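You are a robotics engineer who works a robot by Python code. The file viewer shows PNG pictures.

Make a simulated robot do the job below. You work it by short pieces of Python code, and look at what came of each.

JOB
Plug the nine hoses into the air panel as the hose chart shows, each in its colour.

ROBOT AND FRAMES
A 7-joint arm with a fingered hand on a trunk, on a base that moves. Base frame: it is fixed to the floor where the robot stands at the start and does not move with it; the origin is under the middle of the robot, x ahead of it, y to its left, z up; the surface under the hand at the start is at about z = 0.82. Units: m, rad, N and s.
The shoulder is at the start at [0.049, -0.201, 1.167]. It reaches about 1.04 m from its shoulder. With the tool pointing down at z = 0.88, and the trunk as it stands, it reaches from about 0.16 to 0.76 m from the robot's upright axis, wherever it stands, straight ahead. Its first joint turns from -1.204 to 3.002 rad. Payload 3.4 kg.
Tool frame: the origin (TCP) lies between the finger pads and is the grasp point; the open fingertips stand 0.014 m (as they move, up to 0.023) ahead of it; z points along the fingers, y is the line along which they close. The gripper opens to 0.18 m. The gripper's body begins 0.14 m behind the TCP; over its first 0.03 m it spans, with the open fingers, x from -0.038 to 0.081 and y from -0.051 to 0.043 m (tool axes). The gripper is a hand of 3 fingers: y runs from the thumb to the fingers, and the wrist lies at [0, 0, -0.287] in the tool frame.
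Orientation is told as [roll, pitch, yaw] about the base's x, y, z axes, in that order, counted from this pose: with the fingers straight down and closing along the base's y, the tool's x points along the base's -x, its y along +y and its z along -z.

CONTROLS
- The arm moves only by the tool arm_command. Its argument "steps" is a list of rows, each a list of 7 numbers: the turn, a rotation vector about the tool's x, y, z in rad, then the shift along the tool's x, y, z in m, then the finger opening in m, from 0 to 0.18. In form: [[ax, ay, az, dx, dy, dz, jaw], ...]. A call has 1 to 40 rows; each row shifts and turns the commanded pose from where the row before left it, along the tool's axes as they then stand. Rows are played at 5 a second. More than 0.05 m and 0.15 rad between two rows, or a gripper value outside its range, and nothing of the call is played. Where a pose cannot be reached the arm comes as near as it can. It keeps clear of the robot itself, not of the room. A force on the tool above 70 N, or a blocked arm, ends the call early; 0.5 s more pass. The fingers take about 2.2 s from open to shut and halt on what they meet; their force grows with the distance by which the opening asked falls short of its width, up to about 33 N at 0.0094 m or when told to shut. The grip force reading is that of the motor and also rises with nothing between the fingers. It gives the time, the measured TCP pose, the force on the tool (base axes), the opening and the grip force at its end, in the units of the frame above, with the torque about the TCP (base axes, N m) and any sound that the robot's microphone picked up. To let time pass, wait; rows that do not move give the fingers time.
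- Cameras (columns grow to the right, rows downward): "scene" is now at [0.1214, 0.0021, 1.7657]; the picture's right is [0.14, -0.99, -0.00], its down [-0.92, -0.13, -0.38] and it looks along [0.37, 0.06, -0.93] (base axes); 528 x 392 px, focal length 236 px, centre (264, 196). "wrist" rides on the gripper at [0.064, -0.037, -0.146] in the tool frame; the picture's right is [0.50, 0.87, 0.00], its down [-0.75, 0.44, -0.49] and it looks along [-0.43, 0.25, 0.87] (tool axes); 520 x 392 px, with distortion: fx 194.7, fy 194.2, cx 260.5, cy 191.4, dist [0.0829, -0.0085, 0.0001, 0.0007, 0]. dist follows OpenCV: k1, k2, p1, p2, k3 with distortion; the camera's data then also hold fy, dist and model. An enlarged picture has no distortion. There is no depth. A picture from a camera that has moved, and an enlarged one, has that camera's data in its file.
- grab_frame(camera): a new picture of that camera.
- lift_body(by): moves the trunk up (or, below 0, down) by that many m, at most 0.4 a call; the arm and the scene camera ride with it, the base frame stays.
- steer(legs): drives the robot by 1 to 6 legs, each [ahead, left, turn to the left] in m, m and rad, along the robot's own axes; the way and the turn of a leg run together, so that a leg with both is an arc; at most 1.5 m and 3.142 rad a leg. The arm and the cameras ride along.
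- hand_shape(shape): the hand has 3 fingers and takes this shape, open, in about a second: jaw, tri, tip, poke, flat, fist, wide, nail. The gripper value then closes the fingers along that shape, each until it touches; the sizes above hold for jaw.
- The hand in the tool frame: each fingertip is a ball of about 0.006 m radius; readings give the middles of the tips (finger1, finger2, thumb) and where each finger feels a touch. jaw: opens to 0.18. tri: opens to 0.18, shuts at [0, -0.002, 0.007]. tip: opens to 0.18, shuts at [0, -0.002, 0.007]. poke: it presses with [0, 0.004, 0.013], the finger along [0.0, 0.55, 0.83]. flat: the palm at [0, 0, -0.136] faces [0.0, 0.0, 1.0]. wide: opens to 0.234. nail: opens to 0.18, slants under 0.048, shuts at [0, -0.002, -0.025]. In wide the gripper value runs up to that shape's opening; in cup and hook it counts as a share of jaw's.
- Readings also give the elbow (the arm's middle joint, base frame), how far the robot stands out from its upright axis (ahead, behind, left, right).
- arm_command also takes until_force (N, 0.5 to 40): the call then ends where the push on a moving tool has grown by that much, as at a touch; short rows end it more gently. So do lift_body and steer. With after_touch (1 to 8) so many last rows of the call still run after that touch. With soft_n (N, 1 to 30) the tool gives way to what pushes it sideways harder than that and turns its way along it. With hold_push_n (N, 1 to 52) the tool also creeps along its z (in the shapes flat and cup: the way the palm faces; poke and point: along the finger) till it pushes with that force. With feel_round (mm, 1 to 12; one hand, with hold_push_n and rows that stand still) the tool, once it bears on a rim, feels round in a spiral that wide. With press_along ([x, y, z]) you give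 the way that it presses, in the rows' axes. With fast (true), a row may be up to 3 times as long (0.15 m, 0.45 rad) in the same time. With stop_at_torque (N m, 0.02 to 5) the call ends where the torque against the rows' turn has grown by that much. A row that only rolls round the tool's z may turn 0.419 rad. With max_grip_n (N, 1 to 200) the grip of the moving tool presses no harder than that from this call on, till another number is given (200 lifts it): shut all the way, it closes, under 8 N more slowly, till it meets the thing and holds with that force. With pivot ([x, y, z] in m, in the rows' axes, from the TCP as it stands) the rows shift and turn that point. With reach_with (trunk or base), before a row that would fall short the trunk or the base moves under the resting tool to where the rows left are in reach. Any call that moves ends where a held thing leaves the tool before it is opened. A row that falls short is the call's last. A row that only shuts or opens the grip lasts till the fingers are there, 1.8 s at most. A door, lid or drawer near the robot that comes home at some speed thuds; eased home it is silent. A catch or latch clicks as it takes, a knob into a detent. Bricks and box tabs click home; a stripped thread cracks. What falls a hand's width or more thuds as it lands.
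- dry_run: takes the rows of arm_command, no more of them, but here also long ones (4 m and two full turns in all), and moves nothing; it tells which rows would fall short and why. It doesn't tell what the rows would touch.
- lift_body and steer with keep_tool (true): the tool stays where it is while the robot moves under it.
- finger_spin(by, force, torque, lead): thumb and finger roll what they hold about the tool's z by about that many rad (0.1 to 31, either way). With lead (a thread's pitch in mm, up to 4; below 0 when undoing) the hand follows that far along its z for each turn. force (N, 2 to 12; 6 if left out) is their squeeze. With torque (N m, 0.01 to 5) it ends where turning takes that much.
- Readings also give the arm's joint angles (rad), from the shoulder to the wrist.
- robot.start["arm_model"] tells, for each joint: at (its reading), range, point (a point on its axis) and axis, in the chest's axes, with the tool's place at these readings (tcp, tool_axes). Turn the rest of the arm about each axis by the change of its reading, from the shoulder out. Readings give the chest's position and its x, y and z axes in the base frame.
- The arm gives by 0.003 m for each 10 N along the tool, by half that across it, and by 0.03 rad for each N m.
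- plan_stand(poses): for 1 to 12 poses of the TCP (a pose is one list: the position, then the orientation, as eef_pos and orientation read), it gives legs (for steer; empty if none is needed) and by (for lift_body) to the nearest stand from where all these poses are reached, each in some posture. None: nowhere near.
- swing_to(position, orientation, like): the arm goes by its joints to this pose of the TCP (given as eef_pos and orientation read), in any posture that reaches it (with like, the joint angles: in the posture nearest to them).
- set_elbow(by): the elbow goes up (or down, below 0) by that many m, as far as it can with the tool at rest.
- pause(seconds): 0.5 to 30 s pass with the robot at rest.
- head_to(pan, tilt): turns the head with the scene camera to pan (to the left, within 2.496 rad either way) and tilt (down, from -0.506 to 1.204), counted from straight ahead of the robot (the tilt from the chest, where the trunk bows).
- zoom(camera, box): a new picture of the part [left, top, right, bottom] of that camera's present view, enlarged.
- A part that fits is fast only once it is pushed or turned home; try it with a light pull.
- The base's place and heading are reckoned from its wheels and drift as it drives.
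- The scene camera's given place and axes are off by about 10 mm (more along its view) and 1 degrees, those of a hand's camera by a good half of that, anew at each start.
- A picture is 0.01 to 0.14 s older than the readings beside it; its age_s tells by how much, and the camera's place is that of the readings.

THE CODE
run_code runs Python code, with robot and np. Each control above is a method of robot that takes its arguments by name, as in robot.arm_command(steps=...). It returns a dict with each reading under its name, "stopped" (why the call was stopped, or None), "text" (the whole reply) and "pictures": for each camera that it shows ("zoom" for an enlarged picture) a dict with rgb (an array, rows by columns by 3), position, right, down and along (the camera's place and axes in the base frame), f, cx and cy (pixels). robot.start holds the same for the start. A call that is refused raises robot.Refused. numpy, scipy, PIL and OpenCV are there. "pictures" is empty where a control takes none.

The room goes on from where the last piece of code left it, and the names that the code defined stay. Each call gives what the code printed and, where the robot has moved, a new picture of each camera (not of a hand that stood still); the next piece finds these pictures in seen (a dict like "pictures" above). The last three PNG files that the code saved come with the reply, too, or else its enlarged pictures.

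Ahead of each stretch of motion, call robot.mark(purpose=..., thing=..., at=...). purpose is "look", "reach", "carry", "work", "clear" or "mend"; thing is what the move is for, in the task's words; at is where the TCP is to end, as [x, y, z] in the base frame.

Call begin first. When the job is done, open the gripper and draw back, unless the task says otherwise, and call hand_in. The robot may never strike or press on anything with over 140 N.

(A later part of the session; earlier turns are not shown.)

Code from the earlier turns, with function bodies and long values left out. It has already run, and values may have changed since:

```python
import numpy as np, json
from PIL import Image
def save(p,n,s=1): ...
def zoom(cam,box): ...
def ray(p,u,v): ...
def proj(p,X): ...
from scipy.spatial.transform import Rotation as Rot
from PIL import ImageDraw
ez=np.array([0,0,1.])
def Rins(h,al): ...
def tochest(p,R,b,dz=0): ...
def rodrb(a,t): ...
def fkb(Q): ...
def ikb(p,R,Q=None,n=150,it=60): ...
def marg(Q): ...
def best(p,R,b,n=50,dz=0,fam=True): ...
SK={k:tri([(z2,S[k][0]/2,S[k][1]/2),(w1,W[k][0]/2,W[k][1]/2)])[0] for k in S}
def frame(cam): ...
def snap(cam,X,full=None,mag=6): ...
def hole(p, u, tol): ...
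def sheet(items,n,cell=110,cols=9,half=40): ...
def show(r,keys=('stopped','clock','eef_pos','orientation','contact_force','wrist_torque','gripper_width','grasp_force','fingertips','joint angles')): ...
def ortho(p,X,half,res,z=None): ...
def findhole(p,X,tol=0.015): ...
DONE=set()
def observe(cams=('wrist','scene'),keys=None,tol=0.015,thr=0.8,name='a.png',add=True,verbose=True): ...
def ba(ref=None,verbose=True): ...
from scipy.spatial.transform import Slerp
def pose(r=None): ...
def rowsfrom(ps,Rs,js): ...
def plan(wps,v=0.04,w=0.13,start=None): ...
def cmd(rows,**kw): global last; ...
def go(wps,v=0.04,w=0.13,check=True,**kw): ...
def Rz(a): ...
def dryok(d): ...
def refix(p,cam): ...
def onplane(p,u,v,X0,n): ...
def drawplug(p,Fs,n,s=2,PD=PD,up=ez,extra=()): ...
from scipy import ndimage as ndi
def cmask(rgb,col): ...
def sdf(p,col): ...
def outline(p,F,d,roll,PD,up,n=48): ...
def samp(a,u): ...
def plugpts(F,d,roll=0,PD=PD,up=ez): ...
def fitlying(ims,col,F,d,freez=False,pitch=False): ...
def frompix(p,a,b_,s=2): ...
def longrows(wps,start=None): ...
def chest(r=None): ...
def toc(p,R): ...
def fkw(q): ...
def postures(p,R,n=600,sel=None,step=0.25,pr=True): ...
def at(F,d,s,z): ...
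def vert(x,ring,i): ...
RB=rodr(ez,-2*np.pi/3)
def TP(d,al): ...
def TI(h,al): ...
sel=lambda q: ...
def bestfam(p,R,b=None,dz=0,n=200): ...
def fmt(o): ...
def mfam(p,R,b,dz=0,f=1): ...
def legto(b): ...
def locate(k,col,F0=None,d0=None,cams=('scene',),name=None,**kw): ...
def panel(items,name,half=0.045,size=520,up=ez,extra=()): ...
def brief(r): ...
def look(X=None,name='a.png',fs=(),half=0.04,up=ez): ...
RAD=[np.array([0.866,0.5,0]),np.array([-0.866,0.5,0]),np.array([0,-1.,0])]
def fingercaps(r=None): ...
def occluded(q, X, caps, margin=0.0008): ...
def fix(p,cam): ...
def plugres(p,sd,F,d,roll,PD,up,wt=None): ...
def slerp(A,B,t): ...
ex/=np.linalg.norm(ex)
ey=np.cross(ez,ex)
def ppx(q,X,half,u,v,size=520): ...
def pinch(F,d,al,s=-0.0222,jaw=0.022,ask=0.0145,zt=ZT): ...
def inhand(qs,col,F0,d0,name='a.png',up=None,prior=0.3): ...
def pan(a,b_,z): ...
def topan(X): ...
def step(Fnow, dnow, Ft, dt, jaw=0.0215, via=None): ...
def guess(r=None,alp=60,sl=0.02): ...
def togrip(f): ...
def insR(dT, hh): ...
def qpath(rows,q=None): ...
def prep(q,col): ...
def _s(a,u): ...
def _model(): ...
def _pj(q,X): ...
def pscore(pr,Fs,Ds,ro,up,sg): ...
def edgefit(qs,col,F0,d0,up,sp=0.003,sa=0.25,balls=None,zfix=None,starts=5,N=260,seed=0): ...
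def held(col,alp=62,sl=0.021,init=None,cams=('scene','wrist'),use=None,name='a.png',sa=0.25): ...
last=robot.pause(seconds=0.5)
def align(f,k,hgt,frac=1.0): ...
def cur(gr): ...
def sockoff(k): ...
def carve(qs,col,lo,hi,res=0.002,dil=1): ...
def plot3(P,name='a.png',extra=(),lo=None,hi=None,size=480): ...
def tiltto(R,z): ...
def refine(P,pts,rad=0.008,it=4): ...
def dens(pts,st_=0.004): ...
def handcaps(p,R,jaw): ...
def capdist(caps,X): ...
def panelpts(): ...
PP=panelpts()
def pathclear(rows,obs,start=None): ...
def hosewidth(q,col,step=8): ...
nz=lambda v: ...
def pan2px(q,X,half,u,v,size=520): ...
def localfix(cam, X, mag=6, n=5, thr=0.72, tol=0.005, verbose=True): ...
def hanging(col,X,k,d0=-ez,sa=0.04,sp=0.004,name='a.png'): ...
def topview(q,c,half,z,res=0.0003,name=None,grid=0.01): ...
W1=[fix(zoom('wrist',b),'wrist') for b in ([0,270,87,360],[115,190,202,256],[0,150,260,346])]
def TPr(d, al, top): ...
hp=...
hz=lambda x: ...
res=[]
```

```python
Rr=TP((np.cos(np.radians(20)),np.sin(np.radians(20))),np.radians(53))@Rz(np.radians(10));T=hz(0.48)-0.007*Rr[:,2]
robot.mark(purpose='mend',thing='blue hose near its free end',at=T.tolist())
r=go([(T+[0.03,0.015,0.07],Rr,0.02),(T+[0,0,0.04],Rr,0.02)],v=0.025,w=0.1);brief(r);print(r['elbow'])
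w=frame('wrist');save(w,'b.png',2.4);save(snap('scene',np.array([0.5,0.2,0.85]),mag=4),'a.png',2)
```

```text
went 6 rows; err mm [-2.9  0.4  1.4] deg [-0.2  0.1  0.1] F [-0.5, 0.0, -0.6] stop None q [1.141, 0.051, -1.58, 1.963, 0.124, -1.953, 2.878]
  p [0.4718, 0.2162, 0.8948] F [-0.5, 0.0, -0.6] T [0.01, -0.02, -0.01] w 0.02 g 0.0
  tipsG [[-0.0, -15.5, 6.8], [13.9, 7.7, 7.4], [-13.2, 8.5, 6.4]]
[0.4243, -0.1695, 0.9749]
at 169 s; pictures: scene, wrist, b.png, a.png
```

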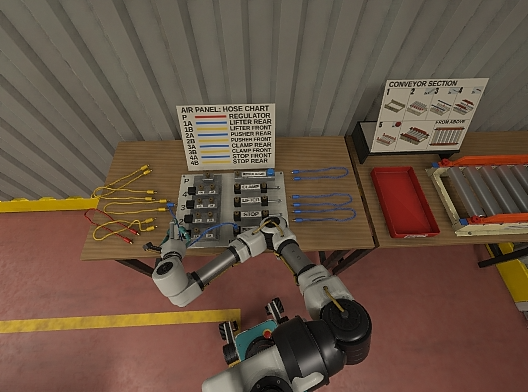

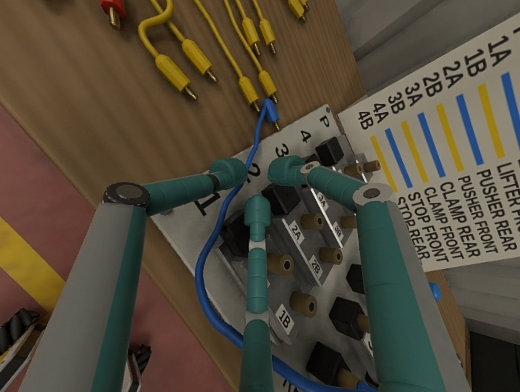

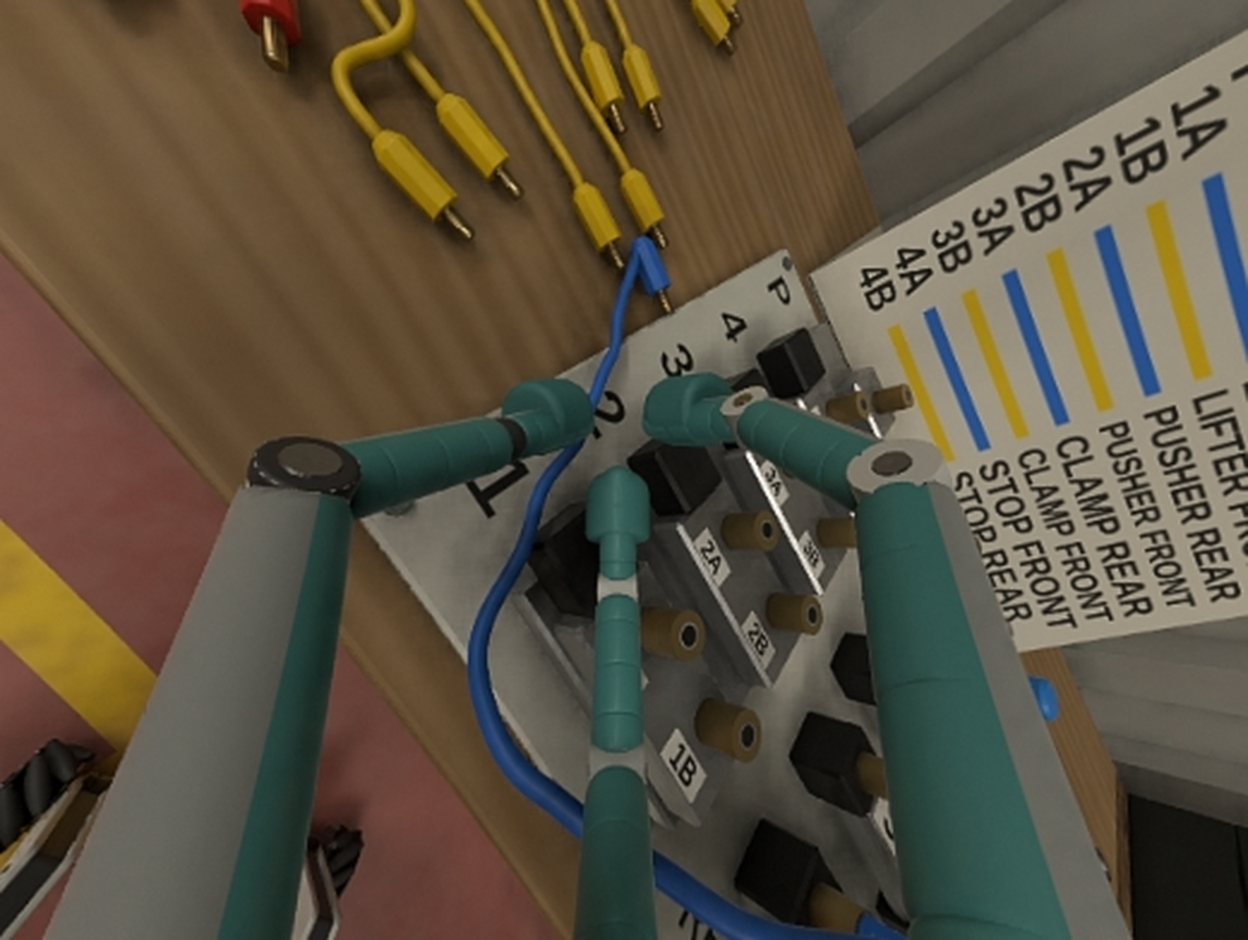

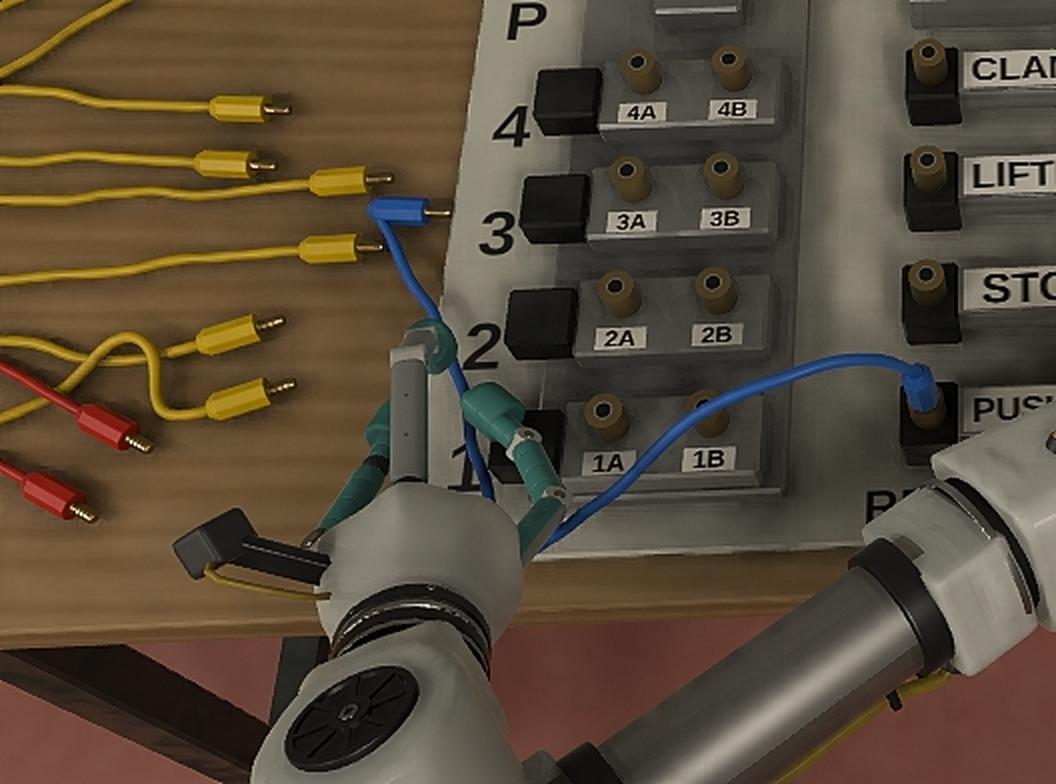

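```python
from scipy.spatial import cKDTree
def centre(q,col,step=6):
    o=hosewidth(q,col,step);o=o[o[:,2]>5];return o
def hose3d(qa,qb,col,D=0.0058,tol=0.18):
    # centre-line points of qa (depth prior from its width), fixed in depth on the hose seen in qb
    m=ndi.binary_opening(cmask(qb['rgb'],col)[0]);dt=ndi.gaussian_filter(ndi.distance_transform_edt(m),0.8);out=[]
    for u,v,w_,an in centre(qa,col,10):
        if w_<8: continue
        d=ray(qa,u,v);L=D/an*np.linspace(1-tol,1+tol,241);P=qa['position']+L[:,None]*d;uv=_pj(qb,P)
        val=ndi.map_coordinates(dt,[uv[:,1]-0.5,uv[:,0]-0.5],order=1,cval=0)
        if val.max()<1.5: continue
        i=np.argmax(val-0.3*np.abs(np.linspace(-1,1,241)));ok=val>0.7*val[i];lab=ndi.label(ok)[0];seg=lab==lab[i]
        out.append([*P[seg].mean(0),np.ptp(L[seg]),L[seg].mean()*an*1000])
    return np.array(out)
qa=fix(zoom('wrist',[170,130,330,360]) if False else snap('wrist',np.array([0.47,0.21,0.855]),mag=2.2),'wrist');qb=fix(snap('scene',np.array([0.5,0.21,0.85])),'scene')
Hs=hose3d(qa,qb,'blue');Hs=Hs[np.argsort(Hs[:,0])];np.set_printoptions(suppress=True,linewidth=160);print(Hs.round(4))
C=carve([qa,W1[2]],'blue',[0.42,0.17,0.825],[0.56,0.27,0.88],res=0.001,dil=0)
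for x in (0.445,0.455,0.465,0.54,0.55):
    m=np.abs(C[:,0]-x)<0.0006
    if m.any(): print(C[m].mean(0).round(4),np.ptp(C[m],axis=0).round(3))
```

```text
[[0.439  0.1958 0.8561 0.0044 5.626 ]
 [0.4435 0.1979 0.8546 0.0038 5.7304]
 [0.4474 0.2    0.8531 0.0042 5.613 ]
 [0.4516 0.2026 0.8514 0.0043 5.613 ]
 [0.4571 0.2067 0.85   0.005  5.526 ]
 [0.4614 0.2092 0.8484 0.0051 5.5347]
 [0.4667 0.2115 0.8466 0.0051 5.6738]
 [0.4736 0.2139 0.8457 0.0046 5.5955]
 [0.543  0.2482 0.8371 0.0055 5.4607]
 [0.5491 0.2527 0.8358 0.0051 5.5694]
 [0.5574 0.2602 0.8334 0.0057 5.5564]
 [0.5631 0.265  0.832  0.0057 5.6347]
 [0.5699 0.2698 0.8303 0.0059 5.5738]
 [0.5801 0.2762 0.8285 0.007  5.5564]
 [0.6254 0.2892 0.7948 0.0164 6.4177]]
[0.445 0.193 0.84 ] [0.    0.013 0.027]
[0.455  0.2035 0.8481] [0.    0.015 0.037]
[0.465  0.2112 0.8504] [0.    0.02  0.055]
[0.54   0.2465 0.8388] [0.    0.021 0.055]
[0.55   0.2512 0.8332] [0.    0.011 0.019]
at 169 s; pictures: 799_zoom.png, 801_zoom.png
```

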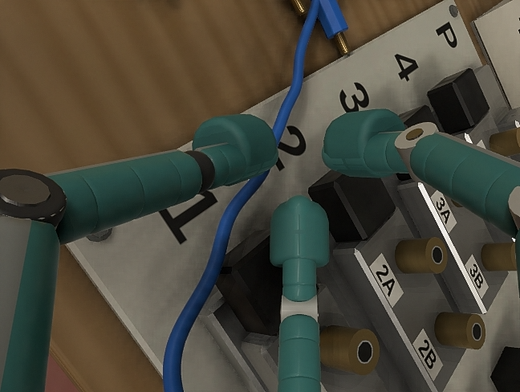

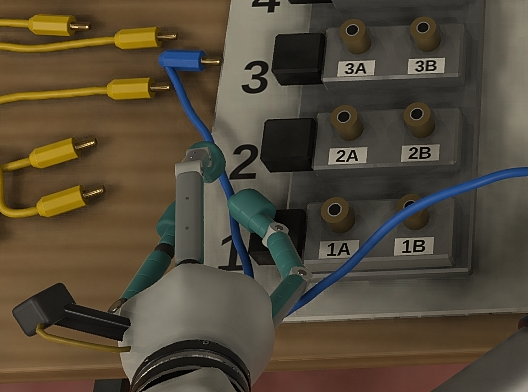

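```python
def overlay(q,lines,name,s=2,col=(255,0,255)):
    im=Image.fromarray(q['rgb']).resize((int(q['rgb'].shape[1]*s),int(q['rgb'].shape[0]*s)),Image.LANCZOS);dr=ImageDraw.Draw(im)
    for L in lines:
        u=proj(q,np.array(L))*s;dr.line([tuple(a) for a in u],fill=col,width=1)
    im.save(name)
def boxl(a0,a1,b0,b1,z0,z1):
    c=[(a0,b0),(a1,b0),(a1,b1),(a0,b1),(a0,b0)]
    return [[pan(a,b,z1) for a,b in c]]+[[pan(a,b,z0),pan(a,b,z1)] for a,b in c[:4]]
L=sum([boxl(0.068*i-0.018,0.068*i+0.018,0.305,0.341,0.835,0.866) for i in range(3)],[])
overlay(qa,L,'a.png');overlay(qb,L,'b.png')
```

```text
at 169 s; pictures: a.png, b.png
```

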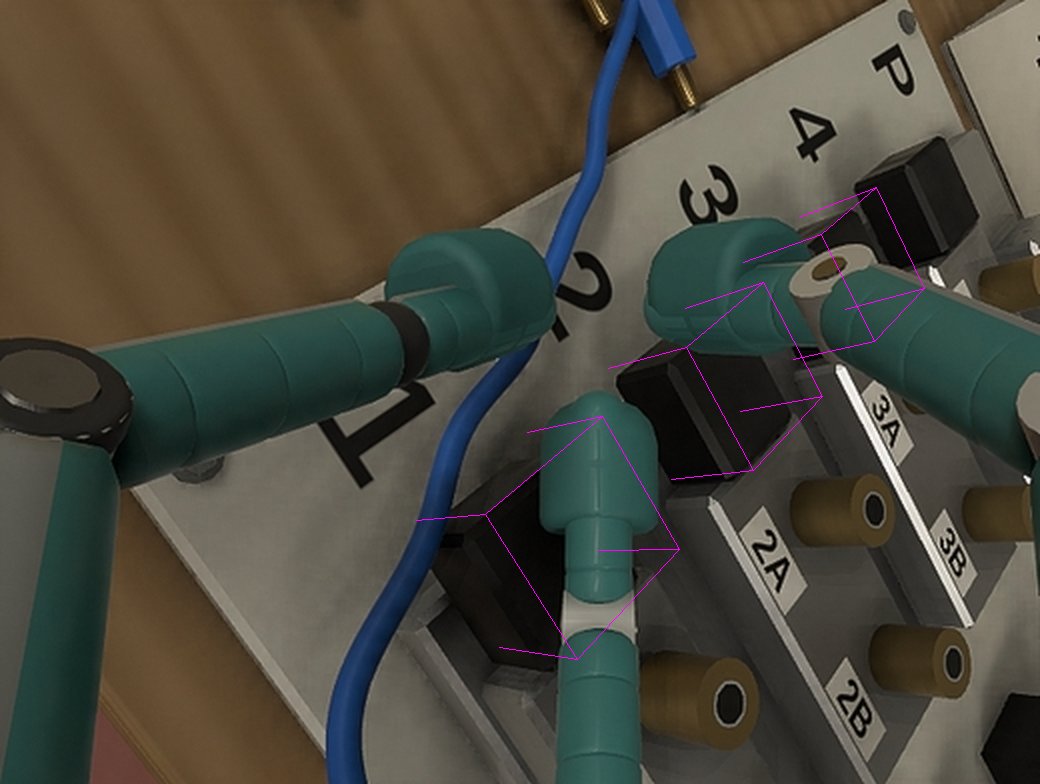

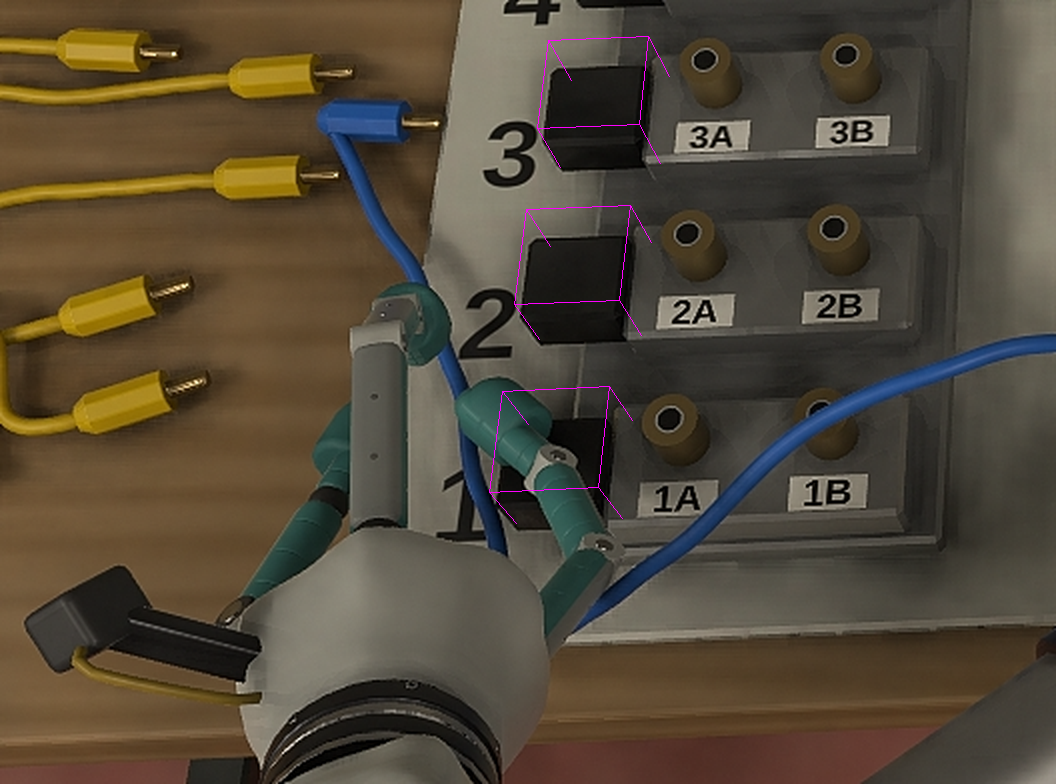

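```python
def panelpts():
    P=[]
    def box(a0,a1,b0,b1,z):
        g=np.stack(np.meshgrid(np.linspace(a0,a1,int((a1-a0)/0.004)+2),np.linspace(b0,b1,int((b1-b0)/0.004)+2)),-1).reshape(-1,2);P.extend(np.c_[SK['PF'][:2]+g[:,:1]*ex[:2]+g[:,1:]*ey[:2],np.full(len(g),z)])
    t=np.arange(12)*np.pi/6;ring=np.c_[np.cos(t),np.sin(t),0*t]
    for k in SK:
        for z in (0,-0.006,-0.012): P.extend(SK[k]+0.009*ring+z*ez)
        P.append(SK[k])
        if k in DONE:
            for z in np.arange(0.004,0.034,0.005): P.extend(SK[k]+0.008*ring+z*ez)
    for i in range(4):
        a=0.068*i;box(a-0.016,a+0.016,-0.016,0.136,0.862);box(a-0.023,a+0.015,0.205,0.305,0.862)
        for z in (0.861,0.853,0.845): box(a-0.019,a+0.012,0.305,0.340,z)
        box(a-0.008,a+0.008,-0.077,-0.016,0.853)
    box(0.255,0.29,-0.06,0.135,0.862);box(0.25,0.29,0.23,0.28,0.862);box(0.258,0.29,-0.052,-0.02,0.89)
    return np.array(P)
PP=panelpts();hp=Hs[:14,:3].copy();hp=np.insert(hp,8,[0.508,0.2275,0.8415],0)
for x in (0.495,0.505,0.515):
  for hd,al_,ro in ((20,53,10),(15,53,5),(15,50,10),(20,45,10),(20,53,18),(10,50,0)):
    Rr=TP((np.cos(np.radians(hd)),np.sin(np.radians(hd))),np.radians(al_))@Rz(np.radians(ro));T=hz(x)-0.007*Rr[:,2]
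    caps=handcaps(T,Rr,0.02);print(x,hd,al_,ro,[round(1000*capdist(caps[i:12:4],PP).min()) for i in range(4)],round((min(c[0][2] for c in caps[0:12:4])-0.833)*1000,1),qpath(plan([(T,Rr,None)],0.02,0.1))[-1].round(2))
```

```text
0.495 20 53 10 [-3, -2, -7, 13] 1.9 [ 1.11  0.09 -1.63  1.88  0.09 -1.82  2.9   0.  ]
0.495 15 53 5 [-6, -4, -6, 16] 2.8 [ 1.12  0.04 -1.64  1.83  0.12 -1.89  2.88  0.  ]
0.495 15 50 10 [-6, -4, -7, 18] 2.2 [ 1.1   0.04 -1.57  1.82  0.14 -1.89  2.92  0.  ]
0.495 20 45 10 [-5, -5, -7, 14] 2.8 [ 1.11  0.08 -1.52  1.88  0.24 -1.84  2.84  0.  ]
0.495 20 53 18 [0, -1, -6, 18] 0.6 [ 1.07  0.09 -1.59  1.87  0.05 -1.83  3.    0.  ]
0.495 10 50 0 [-6, -7, -7, 19] 4.0 [ 1.14 -0.01 -1.6   1.77  0.2  -1.94  2.84  0.  ]
0.505 20 53 10 [-2, 5, -7, 3] 0.7 [ 1.12  0.09 -1.62  1.85  0.09 -1.8   2.89  0.  ]
0.505 15 53 5 [-4, 4, -8, 6] 1.5 [ 1.13  0.04 -1.63  1.8   0.12 -1.86  2.87  0.  ]
0.505 15 50 10 [-4, 3, -7, 8] 1.0 [ 1.11  0.04 -1.57  1.8   0.15 -1.86  2.91  0.  ]
0.505 20 45 10 [-6, 3, -7, 6] 1.6 [ 1.12  0.08 -1.51  1.85  0.25 -1.81  2.83  0.  ]
0.505 20 53 18 [1, 5, -7, 8] -0.6 [ 1.08  0.09 -1.59  1.85  0.06 -1.8   2.99  0.  ]
0.505 10 50 0 [-6, 2, -8, 10] 2.7 [ 1.14 -0.   -1.6   1.75  0.2  -1.92  2.83  0.  ]
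0.515 20 53 10 [1, 7, -7, -7] -0.6 [ 1.12  0.09 -1.61  1.82  0.1  -1.77  2.89  0.  ]
0.515 15 53 5 [-2, 7, -7, -4] 0.3 [ 1.14  0.04 -1.62  1.77  0.13 -1.83  2.87  0.  ]
0.515 15 50 10 [-3, 9, -7, 0] -0.3 [ 1.12  0.04 -1.56  1.77  0.16 -1.84  2.91  0.  ]
0.515 20 45 10 [-2, 7, -7, 2] 0.3 [ 1.13  0.08 -1.51  1.82  0.25 -1.78  2.82  0.  ]
0.515 20 53 18 [2, 11, -7, 0] -1.9 [ 1.09  0.09 -1.58  1.82  0.07 -1.77  2.99  0.  ]
0.515 10 50 0 [-4, 6, -8, 4] 1.5 [ 1.15 -0.01 -1.59  1.72  0.21 -1.89  2.82  0.  ]
at 169 s; pictures: none, as the robot has not moved
```

```python
res=[];PPn=PP[(PP[:,1]>0.1)&(PP[:,0]<0.62)]
for x in np.arange(0.50,0.561,0.01):
  X=hz(x);t=nz(hz(x+0.01)-hz(x-0.01))
  for hd in (0,10,20,30):
    for al_ in (25,30,35,40,45,50):
      for ro in (-10,0,10,20,30):
        Rr=TP((np.cos(np.radians(hd)),np.sin(np.radians(hd))),np.radians(al_))@Rz(np.radians(ro));T=X-0.007*Rr[:,2]
        caps=handcaps(T,Rr,0.014);cl=capdist(caps,PPn).min()
        low=min(c[0][2]-(0.825 if topan(c[0][0:3])[1]<0.395 else 0.819) for c in caps[0:12:4])-0.0078
        th=np.degrees(np.arccos(t@Rr[:,2]))
        if cl>0.0015 and low>-0.002 and th<58: res.append((round(th),round(float(x),3),hd,al_,ro,round(cl*1000),round(float(low*1000),1)))
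res.sort();print(len(res))
for a_ in res[:30]:
    th,x,hd,al_,ro=a_[:5];Rr=TP((np.cos(np.radians(hd)),np.sin(np.radians(hd))),np.radians(al_))@Rz(np.radians(ro));T=hz(x)-0.007*Rr[:,2]
    print(a_,qpath(plan([(T,Rr,None)],0.02,0.1))[-1].round(2))
```

```text
83
(39, 0.5, 0, 50, 30, 2, 1.1) [ 0.76 -0.24 -1.21  1.51 -0.36 -1.95  3.    0.  ]
(42, 0.51, 0, 50, 30, 3, -0.2) [ 0.78 -0.24 -1.2   1.48 -0.35 -1.93  3.    0.  ]
(42, 0.55, 10, 45, 0, 2, -1.9) [ 1.19 -0.03 -1.52  1.58  0.31 -1.78  2.75  0.  ]
(44, 0.52, 0, 50, 30, 7, -1.4) [ 0.79 -0.25 -1.19  1.44 -0.34 -1.9   3.    0.  ]
(44, 0.53, 0, 50, 20, 3, -1.7) [ 0.95 -0.18 -1.35  1.45 -0.09 -1.93  3.    0.  ]
(45, 0.51, 0, 45, 30, 3, 0.5) [ 0.81 -0.24 -1.17  1.49 -0.24 -1.96  3.    0.  ]
(45, 0.53, 20, 40, 0, 2, 1.8) [ 1.19  0.08 -1.49  1.76  0.41 -1.74  2.63  0.  ]
(45, 0.55, 0, 50, -10, 2, -0.7) [ 1.21 -0.13 -1.6   1.44  0.3  -1.87  2.74  0.  ]
(46, 0.54, 10, 40, 0, 4, 0.5) [ 1.19 -0.02 -1.46  1.61  0.39 -1.81  2.72  0.  ]
(46, 0.55, 10, 40, 0, 5, -1.4) [ 1.2  -0.03 -1.46  1.57  0.4  -1.78  2.71  0.  ]
(47, 0.52, 0, 45, 30, 7, -0.8) [ 0.83 -0.25 -1.17  1.46 -0.23 -1.94  3.    0.  ]
(47, 0.53, 0, 45, 20, 3, -1.1) [ 0.98 -0.18 -1.31  1.47  0.02 -1.94  3.    0.  ]
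(47, 0.53, 10, 40, -10, 4, 0.6) [ 1.22 -0.   -1.51  1.66  0.43 -1.83  2.6   0.  ]
(47, 0.54, 0, 45, -10, 2, 1.5) [ 1.21 -0.11 -1.54  1.5   0.36 -1.89  2.72  0.  ]
(47, 0.54, 0, 45, 10, 2, -1.2) [ 1.13 -0.13 -1.46  1.47  0.25 -1.91  2.98  0.  ]
(48, 0.55, 0, 45, -10, 7, -0.4) [ 1.22 -0.12 -1.54  1.45  0.37 -1.86  2.71  0.  ]
(48, 0.55, 0, 45, 0, 5, -1.9) [ 1.18 -0.13 -1.5   1.44  0.31 -1.87  2.84  0.  ]
(49, 0.51, 0, 40, 30, 3, 1.2) [ 0.85 -0.24 -1.14  1.5  -0.13 -1.99  3.    0.  ]
(50, 0.53, 20, 35, 10, 2, 1.1) [ 1.16  0.05 -1.38  1.72  0.45 -1.77  2.71  0.  ]
(50, 0.54, 0, 40, -10, 7, 1.8) [ 1.21 -0.1  -1.48  1.49  0.43 -1.89  2.68  0.  ]
(50, 0.54, 0, 40, 0, 2, 0.5) [ 1.18 -0.11 -1.44  1.48  0.37 -1.9   2.82  0.  ]
(50, 0.54, 0, 40, 10, 5, -0.7) [ 1.14 -0.13 -1.4   1.47  0.32 -1.91  2.95  0.  ]
(50, 0.54, 0, 40, 20, 9, -1.7) [ 1.04 -0.17 -1.28  1.44  0.15 -1.92  3.    0.  ]
(50, 0.55, 10, 35, 0, 3, -1.0) [ 1.2  -0.04 -1.41  1.54  0.48 -1.78  2.66  0.  ]
(51, 0.52, 0, 40, 30, 7, -0.0) [ 0.86 -0.25 -1.13  1.47 -0.12 -1.97  3.    0.  ]
(51, 0.53, 0, 40, 20, 4, -0.5) [ 1.02 -0.17 -1.28  1.48  0.13 -1.95  3.    0.  ]
(51, 0.53, 0, 40, 30, 11, -1.3) [ 0.88 -0.25 -1.13  1.43 -0.1  -1.94  3.    0.  ]
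(51, 0.54, 10, 35, 0, 3, 1.0) [ 1.19 -0.03 -1.4   1.59  0.47 -1.82  2.68  0.  ]
(51, 0.54, 10, 35, 10, 2, -0.1) [ 1.15 -0.04 -1.36  1.58  0.42 -1.83  2.81  0.  ]
(51, 0.54, 10, 35, 30, 5, -1.8) [ 1.02 -0.11 -1.21  1.54  0.23 -1.87  3.    0.  ]
at 169 s; pictures: none, as the robot has not moved
```

```python
o=centre(qa,'blue',8);pts=[]
for u,v,w_,an in o:
    d=ray(qa,u,v);X=qa['position']+d*0.0056/an
    if 0.48<X[0]<0.56 and 0.83<X[2]<0.85:
        for _ in range(3): X=qa['position']+d*(np.interp(X[0],[0.4736,0.543,0.5574],[0.8457,0.8371,0.8334])+0.0005-qa['position'][2])/d[2]
        pts.append(X)
pts=np.array(sorted(pts,key=lambda a:a[0]));print(pts.round(4))
hp=np.array(sorted([*Hs[:14,:3],*pts],key=lambda a:a[0]))
Rr=TP((np.cos(np.radians(12)),np.sin(np.radians(12))),np.radians(40))@Rz(np.radians(-3));X=hz(0.535);T=X-0.007*Rr[:,2];print(X)
wps=[(T+[-0.004,0.0,0.035],Rr,0.016),(T+[0,0,0.005],Rr,0.016)]
rows=plan(wps,0.012,0.08);Q=qpath(rows);print(Q[-1].round(2),fkw(Q[-1,:7])[2][3].round(3));print(pathclear(rows,[PPn]).T)
robot.mark(purpose='mend',thing='blue hose near its free end',at=T.tolist())
r=go(wps,v=0.012,w=0.08);brief(r);print(r['elbow'])
p,R=pose();qs=look(p+0.007*R[:,2],'a.png',half=0.03)
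```

```text
[[0.4828 0.2161 0.8451]
 [0.5178 0.2343 0.8407]
 [0.5224 0.2373 0.8402]
 [0.5272 0.2402 0.8395]
 [0.5333 0.2433 0.8388]
 [0.5385 0.2459 0.8381]
 [0.5439 0.2491 0.8374]
 [0.5488 0.2527 0.8361]
 [0.5568 0.2601 0.8341]]
[0.535      0.24413741 0.83858926]
[ 1.2   0.   -1.47  1.66  0.41 -1.81  2.66  0.  ] [ 0.426 -0.145  0.996]
[[11. 16. 15. 14. 14. 11.  6.  3.]]
went 8 rows; err mm [ 0.4  2.5 -1. ] deg [ 0.1 -0.1  0.3] F [-2.6, 4.3, 2.9] stop None q [1.143, -0.03, -1.421, 1.635, 0.339, -1.84, 2.608]
  p [0.531, 0.2457, 0.848] F [-2.6, 4.3, 2.9] T [-0.1, 0.01, -0.16] w 0.0154 g 0.0
  tipsG [[-0.3, -14.1, 7.5], [8.4, 8.1, 7.0], [-11.9, 6.3, 7.0]]
  touchG [None, [38.2, 19.8, -20.7], None]
[0.4125, -0.1379, 0.9821]
at 171 s; pictures: scene, wrist, a.png
```

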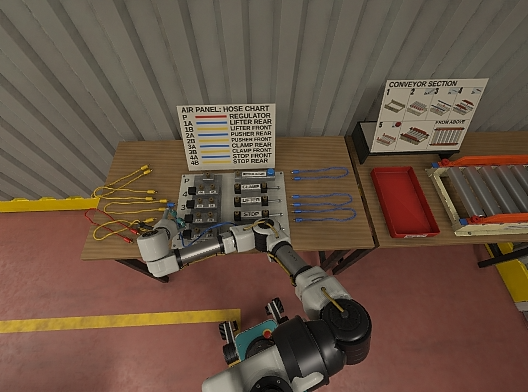

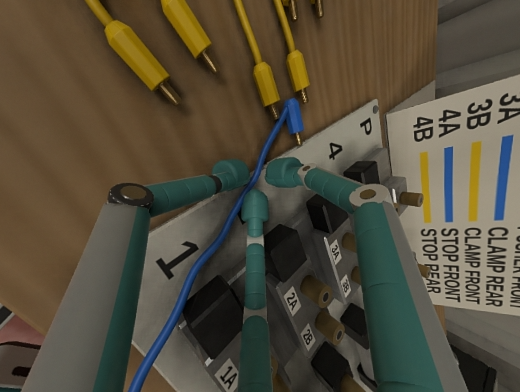

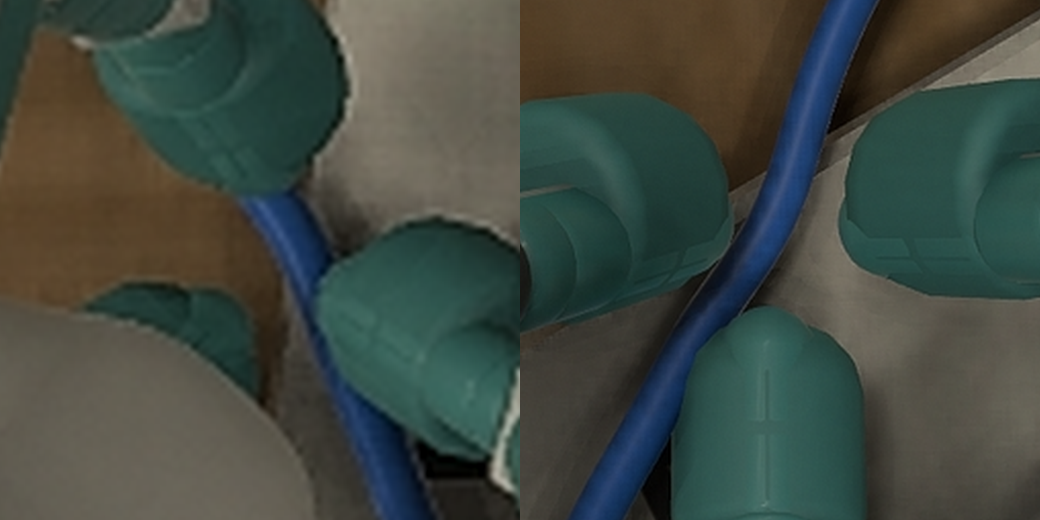

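```python
p,R=pose();Xc=p+R@(RB.T@np.array([0.0382,0.0198,-0.0207]));print(Xc,topan(Xc))
Hs2=hose3d(qs[1],qs[0],'blue',D=0.0056,tol=0.08);Hs2=Hs2[np.argsort(Hs2[:,0])]
print(np.c_[Hs2.round(4),((Hs2[:,:3]-p)@R@RB.T*1000).round(1)])
for dx,dy in ((-0.006,-0.002),(-0.008,-0.002),(-0.01,-0.003)):
    T=p+[dx,dy,-0.004];caps=handcaps(T,R,0.014);print(dx,dy,[round(1000*capdist(caps[i:12:4],PPn).min(),1) for i in range(4)],topan(Xc+[dx,dy,-0.004]))
caps=handcaps(p,R,0.016);print([round(1000*capdist(caps[i:12:4],PPn).min(),1) for i in range(4)])
```

```text
[0.51261752 0.20186733 0.85253336] [0.04337217 0.34275925]
[[  0.4995   0.2229   0.8354   0.0035   5.6075  14.      36.1    -13.1   ]
 [  0.505    0.226    0.8335   0.0036   5.7176  12.3     32.6     -7.8   ]
 [  0.5111   0.2295   0.8327   0.0038   5.7475  10.4     27.9     -2.9   ]
 [  0.5146   0.2313   0.8322   0.0039   5.7941   9.4     25.2      0.    ]
 [  0.5181   0.2334   0.8315   0.0041   5.4768   8.2     22.7      3.    ]
 [  0.5411   0.2461   0.8305   0.0042   5.4675   1.5      3.6     19.8   ]
 [  0.5443   0.2483   0.8303   0.0043   5.5589   0.1      1.      22.2   ]]
-0.006 -0.002 [np.float64(8.8), np.float64(10.7), np.float64(0.8), np.float64(16.0)] [0.03728015 0.34106004]
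-0.008 -0.002 [np.float64(10.4), np.float64(10.8), np.float64(-0.5), np.float64(15.9)] [0.03528262 0.34115948]
-0.01 -0.003 [np.float64(11.1), np.float64(10.0), np.float64(-1.9), np.float64(16.0)] [0.03323538 0.34026016]
[np.float64(5.2), np.float64(10.9), np.float64(4.2), np.float64(19.8)]
at 171 s; pictures: none, as the robot has not moved
```

```python
qa2=fix(zoom('wrist',[90,250,278,392]),'wrist');qb2=fix(snap('scene',np.array([0.45,0.09,0.9]),mag=5),'scene')
save(qb2,'a.png',2)
H1_=hose3d(qa2,qb,'blue',D=0.0056,tol=0.12);print(H1_.round(4))
o=centre(qb,'blue',14);o=o[np.argsort(o[:,0])]
for u,v,w_,an in o:
    if u>270:
        d=ray(qb,u,v);print(int(u),int(v),round(w_,1),[(qb['position']+d*(z-qb['position'][2])/d[2]).round(3).tolist() for z in (0.88,0.91,0.94)])
```

```text
[[0.4471 0.2006 0.8494 0.0033 5.7148]
 [0.4412 0.1976 0.8521 0.0035 5.6224]
 [0.4383 0.1963 0.8532 0.0035 5.6056]
 [0.4444 0.199  0.8505 0.003  5.6588]
 [0.4498 0.2022 0.8478 0.0032 5.5776]
 [0.4523 0.2037 0.8464 0.0036 5.614 ]
 [0.4548 0.2058 0.8458 0.0049 5.5972]
 [0.458  0.2081 0.8447 0.0044 5.6224]
 [0.4627 0.2108 0.843  0.0035 5.5832]
 [0.4657 0.2122 0.8422 0.0036 5.586 ]
 [0.4687 0.2133 0.8415 0.0032 5.6   ]
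 [0.4762 0.2157 0.8411 0.0028 5.5888]
 [0.4728 0.2148 0.8413 0.0032 5.6   ]
 [0.4793 0.2173 0.8423 0.0027 5.5244]]
301 302 7.2 [[0.409, 0.15, 0.88], [0.4, 0.14, 0.91], [0.39, 0.131, 0.94]]
312 293 8.5 [[0.415, 0.143, 0.88], [0.405, 0.134, 0.91], [0.396, 0.125, 0.94]]
323 284 8.8 [[0.421, 0.137, 0.88], [0.411, 0.128, 0.91], [0.401, 0.12, 0.94]]
335 276 8.8 [[0.427, 0.13, 0.88], [0.416, 0.122, 0.91], [0.406, 0.113, 0.94]]
351 261 9.2 [[0.436, 0.121, 0.88], [0.426, 0.112, 0.91], [0.415, 0.104, 0.94]]
365 248 9.2 [[0.446, 0.113, 0.88], [0.435, 0.105, 0.91], [0.424, 0.097, 0.94]]
374 237 9.2 [[0.453, 0.108, 0.88], [0.442, 0.1, 0.91], [0.431, 0.092, 0.94]]
388 225 9.2 [[0.462, 0.1, 0.88], [0.45, 0.093, 0.91], [0.439, 0.085, 0.94]]
400 216 9.2 [[0.468, 0.093, 0.88], [0.457, 0.086, 0.91], [0.445, 0.079, 0.94]]
412 208 9.5 [[0.474, 0.086, 0.88], [0.462, 0.079, 0.91], [0.45, 0.072, 0.94]]
426 200 9.2 [[0.479, 0.077, 0.88], [0.467, 0.07, 0.91], [0.456, 0.063, 0.94]]
440 195 9.2 [[0.483, 0.068, 0.88], [0.471, 0.062, 0.91], [0.459, 0.055, 0.94]]
463 187 9.2 [[0.489, 0.053, 0.88], [0.477, 0.047, 0.91], [0.465, 0.041, 0.94]]
478 182 9.0 [[0.493, 0.044, 0.88], [0.48, 0.038, 0.91], [0.468, 0.032, 0.94]]
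492 177 9.0 [[0.496, 0.035, 0.88], [0.484, 0.029, 0.91], [0.472, 0.024, 0.94]]
516 171 8.8 [[0.5, 0.018, 0.88], [0.488, 0.013, 0.91], [0.475, 0.009, 0.94]]
at 171 s; pictures: a.png
```

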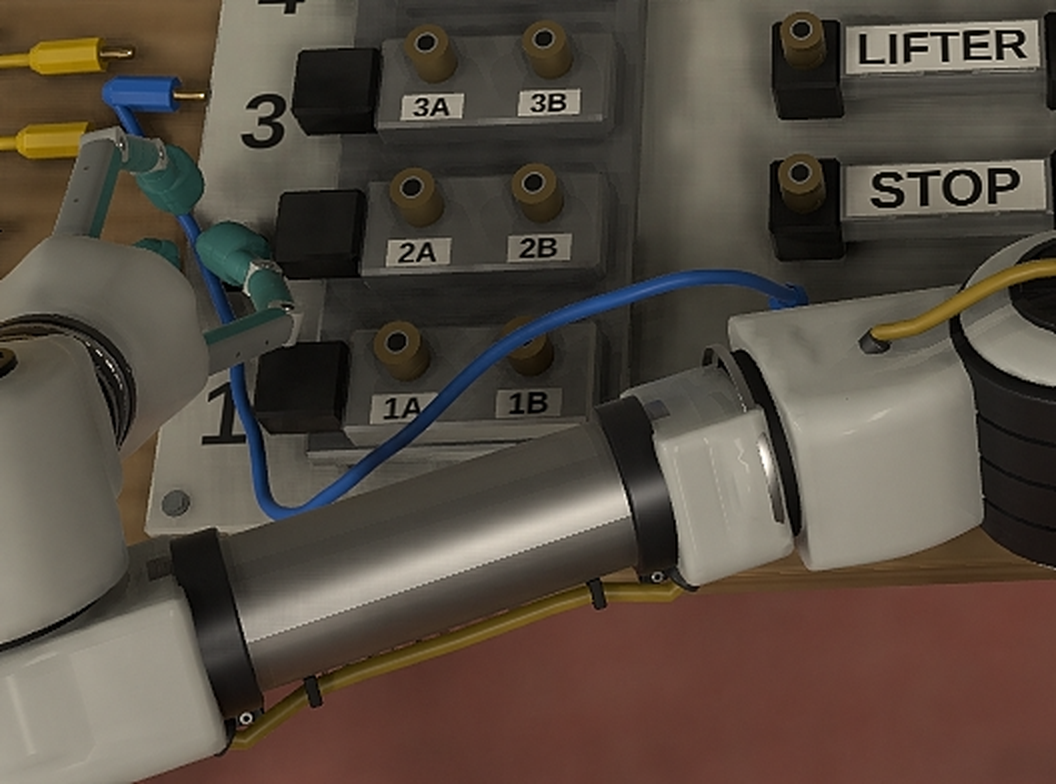

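```python
p,R=pose();hv=lambda a:np.array([np.cos(np.radians(a)),np.sin(np.radians(a)),0])
Rr=TP(hv(103),np.radians(63));X=np.array([0.458,0.058,0.937]);T=X-0.007*Rr[:,2]
Rm=Slerp([0,1],Rot.from_matrix([R,Rr]))(0.45).as_matrix()
wps=[(p+[-0.004,0.006,0.04],R,0.02),([0.50,0.18,0.98],Rm,0.024),(T+[0,0,0.045],Rr,0.026)]
rows=plan(wps+[(T,Rr,None)],0.03,0.12);print(robot.dry_run(steps=rows)['text'].split('\n')[0]);Q=qpath(rows);print(Q[::3].round(2),Q[-1].round(2));print(np.array([fkw(q[:7])[2][3] for q in Q[::3]]).round(3))
R3=TP(hv(80),np.radians(75));rows2=rows+plan([([0.48,0.2,0.975],R3,None),([0.55,0.48,1.03],R3,None)],0.04,0.12,start=(T,Rr));print(len(rows2),robot.dry_run(steps=rows2[:40])['text'].split('\n')[0]);print(qpath(rows2)[len(rows)::2].round(2))
```

```text
every row is in reach
[[ 1.18 -0.05 -1.39  1.64  0.37 -1.87  2.59  0.  ]
 [ 1.2   0.13 -1.33  1.95  0.41 -1.79  2.42  0.  ]
 [ 1.17  0.4  -1.24  2.25  0.5  -1.56  2.18  0.  ]
 [ 1.07  0.72 -1.14  2.41  0.67 -1.17  1.87  0.  ]
 [ 1.06  1.05 -1.08  2.46  1.14 -0.74  1.33  0.  ]
 [ 1.11  1.13 -1.06  2.33  1.78 -0.67  0.62  0.  ]] [ 1.05  1.12 -1.1   2.31  1.75 -0.63  0.56  0.  ]
[[ 0.416 -0.129  0.994]
 [ 0.45  -0.189  1.004]
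 [ 0.47  -0.292  1.005]
 [ 0.455 -0.417  1.01 ]
 [ 0.418 -0.53   1.06 ]
 [ 0.41  -0.549  1.083]]
29 every row is in reach
[[ 1.04  1.06 -1.17  2.34  1.41 -0.51  0.87  0.  ]
 [ 0.86  0.82 -1.12  2.31  0.68 -0.56  1.43  0.  ]
 [ 0.81  0.55 -1.07  2.18  0.43 -0.69  1.56  0.  ]
 [ 0.92  0.38 -1.1   2.    0.45 -0.71  1.55  0.  ]
 [ 1.02  0.22 -1.12  1.78  0.48 -0.69  1.52  0.  ]
 [ 1.13  0.06 -1.14  1.52  0.55 -0.62  1.47  0.  ]]
at 171 s; pictures: scene, wrist
```

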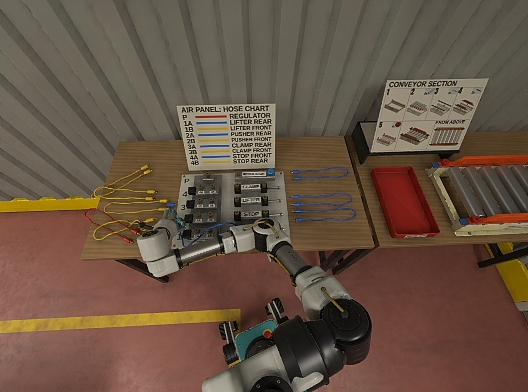

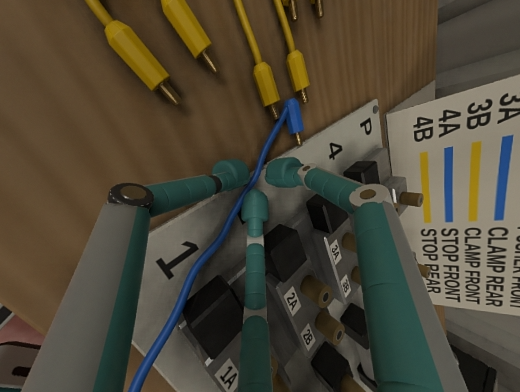

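```python
robot.mark(purpose='mend',thing='blue hose, its arch near PR',at=T.tolist())
r=go(wps,v=0.03,w=0.12);brief(r);print(r['elbow'])
w=frame('wrist');save(w,'b.png',2.4);qb=fix(snap('scene',np.array([0.46,0.07,0.93])),'scene');save(qb,'a.png',2)
qa=fix(snap('wrist',X,mag=2.2),'wrist');Hs=hose3d(qa,qb,'blue',D=0.0056,tol=0.1);Hs=Hs[np.argsort(Hs[:,1])];print(Hs.round(4))
```

```text
went 15 rows; err mm [ 2.3 -5.2 -0.8] deg [-0.1 -0.1 -0.1] F [0.7, 0.5, 0.1] stop None q [1.126, 1.114, -1.045, 2.332, 1.777, -0.7, 0.651]
  p [0.4617, 0.0467, 0.9844] F [0.7, 0.5, 0.1] T [0.02, -0.02, 0.0] w 0.0239 g 0.1
  tipsG [[-1.0, -19.1, 6.6], [17.0, 9.2, 8.4], [-16.2, 9.3, 6.5]]
[0.4161, -0.5505, 1.0802]
[[ 0.4802 -0.0152  0.9198  0.0154  5.866 ]
 [ 0.4804 -0.0113  0.9229  0.0173  5.8287]
 [ 0.4796 -0.0081  0.9284  0.0168  5.8753]
 [ 0.4789 -0.006   0.9319  0.018   5.852 ]
 [ 0.4784 -0.0035  0.9346  0.0177  5.8543]
 [ 0.4775 -0.001   0.9378  0.0183  5.8403]
 [ 0.4761  0.0013  0.9416  0.0152  5.887 ]
 [ 0.4752  0.0061  0.9432  0.0207  5.796 ]
 [ 0.4728  0.008   0.9489  0.0261  5.6957]
 [ 0.47    0.0106  0.9549  0.0312  5.6   ]
 [ 0.4677  0.0117  0.9594  0.0251  5.4927]
 [ 0.4646  0.0148  0.9641  0.0167  5.3387]
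 [ 0.463   0.0183  0.9649  0.0158  5.32  ]
 [ 0.4611  0.0209  0.9664  0.0165  5.334 ]
 [ 0.4599  0.0251  0.9659  0.0088  5.1893]
 [ 0.4582  0.0286  0.9662  0.0131  5.264 ]
 [ 0.4572  0.0338  0.9649  0.0065  5.145 ]
 [ 0.4338  0.081   0.9505  0.0014  6.139 ]
 [ 0.4295  0.0937  0.9401  0.0086  5.39  ]
 [ 0.4248  0.0981  0.9377  0.0071  5.236 ]
 [ 0.4185  0.1108  0.9283  0.0022  5.0633]]
at 175 s; pictures: scene, wrist, b.png, a.png
```

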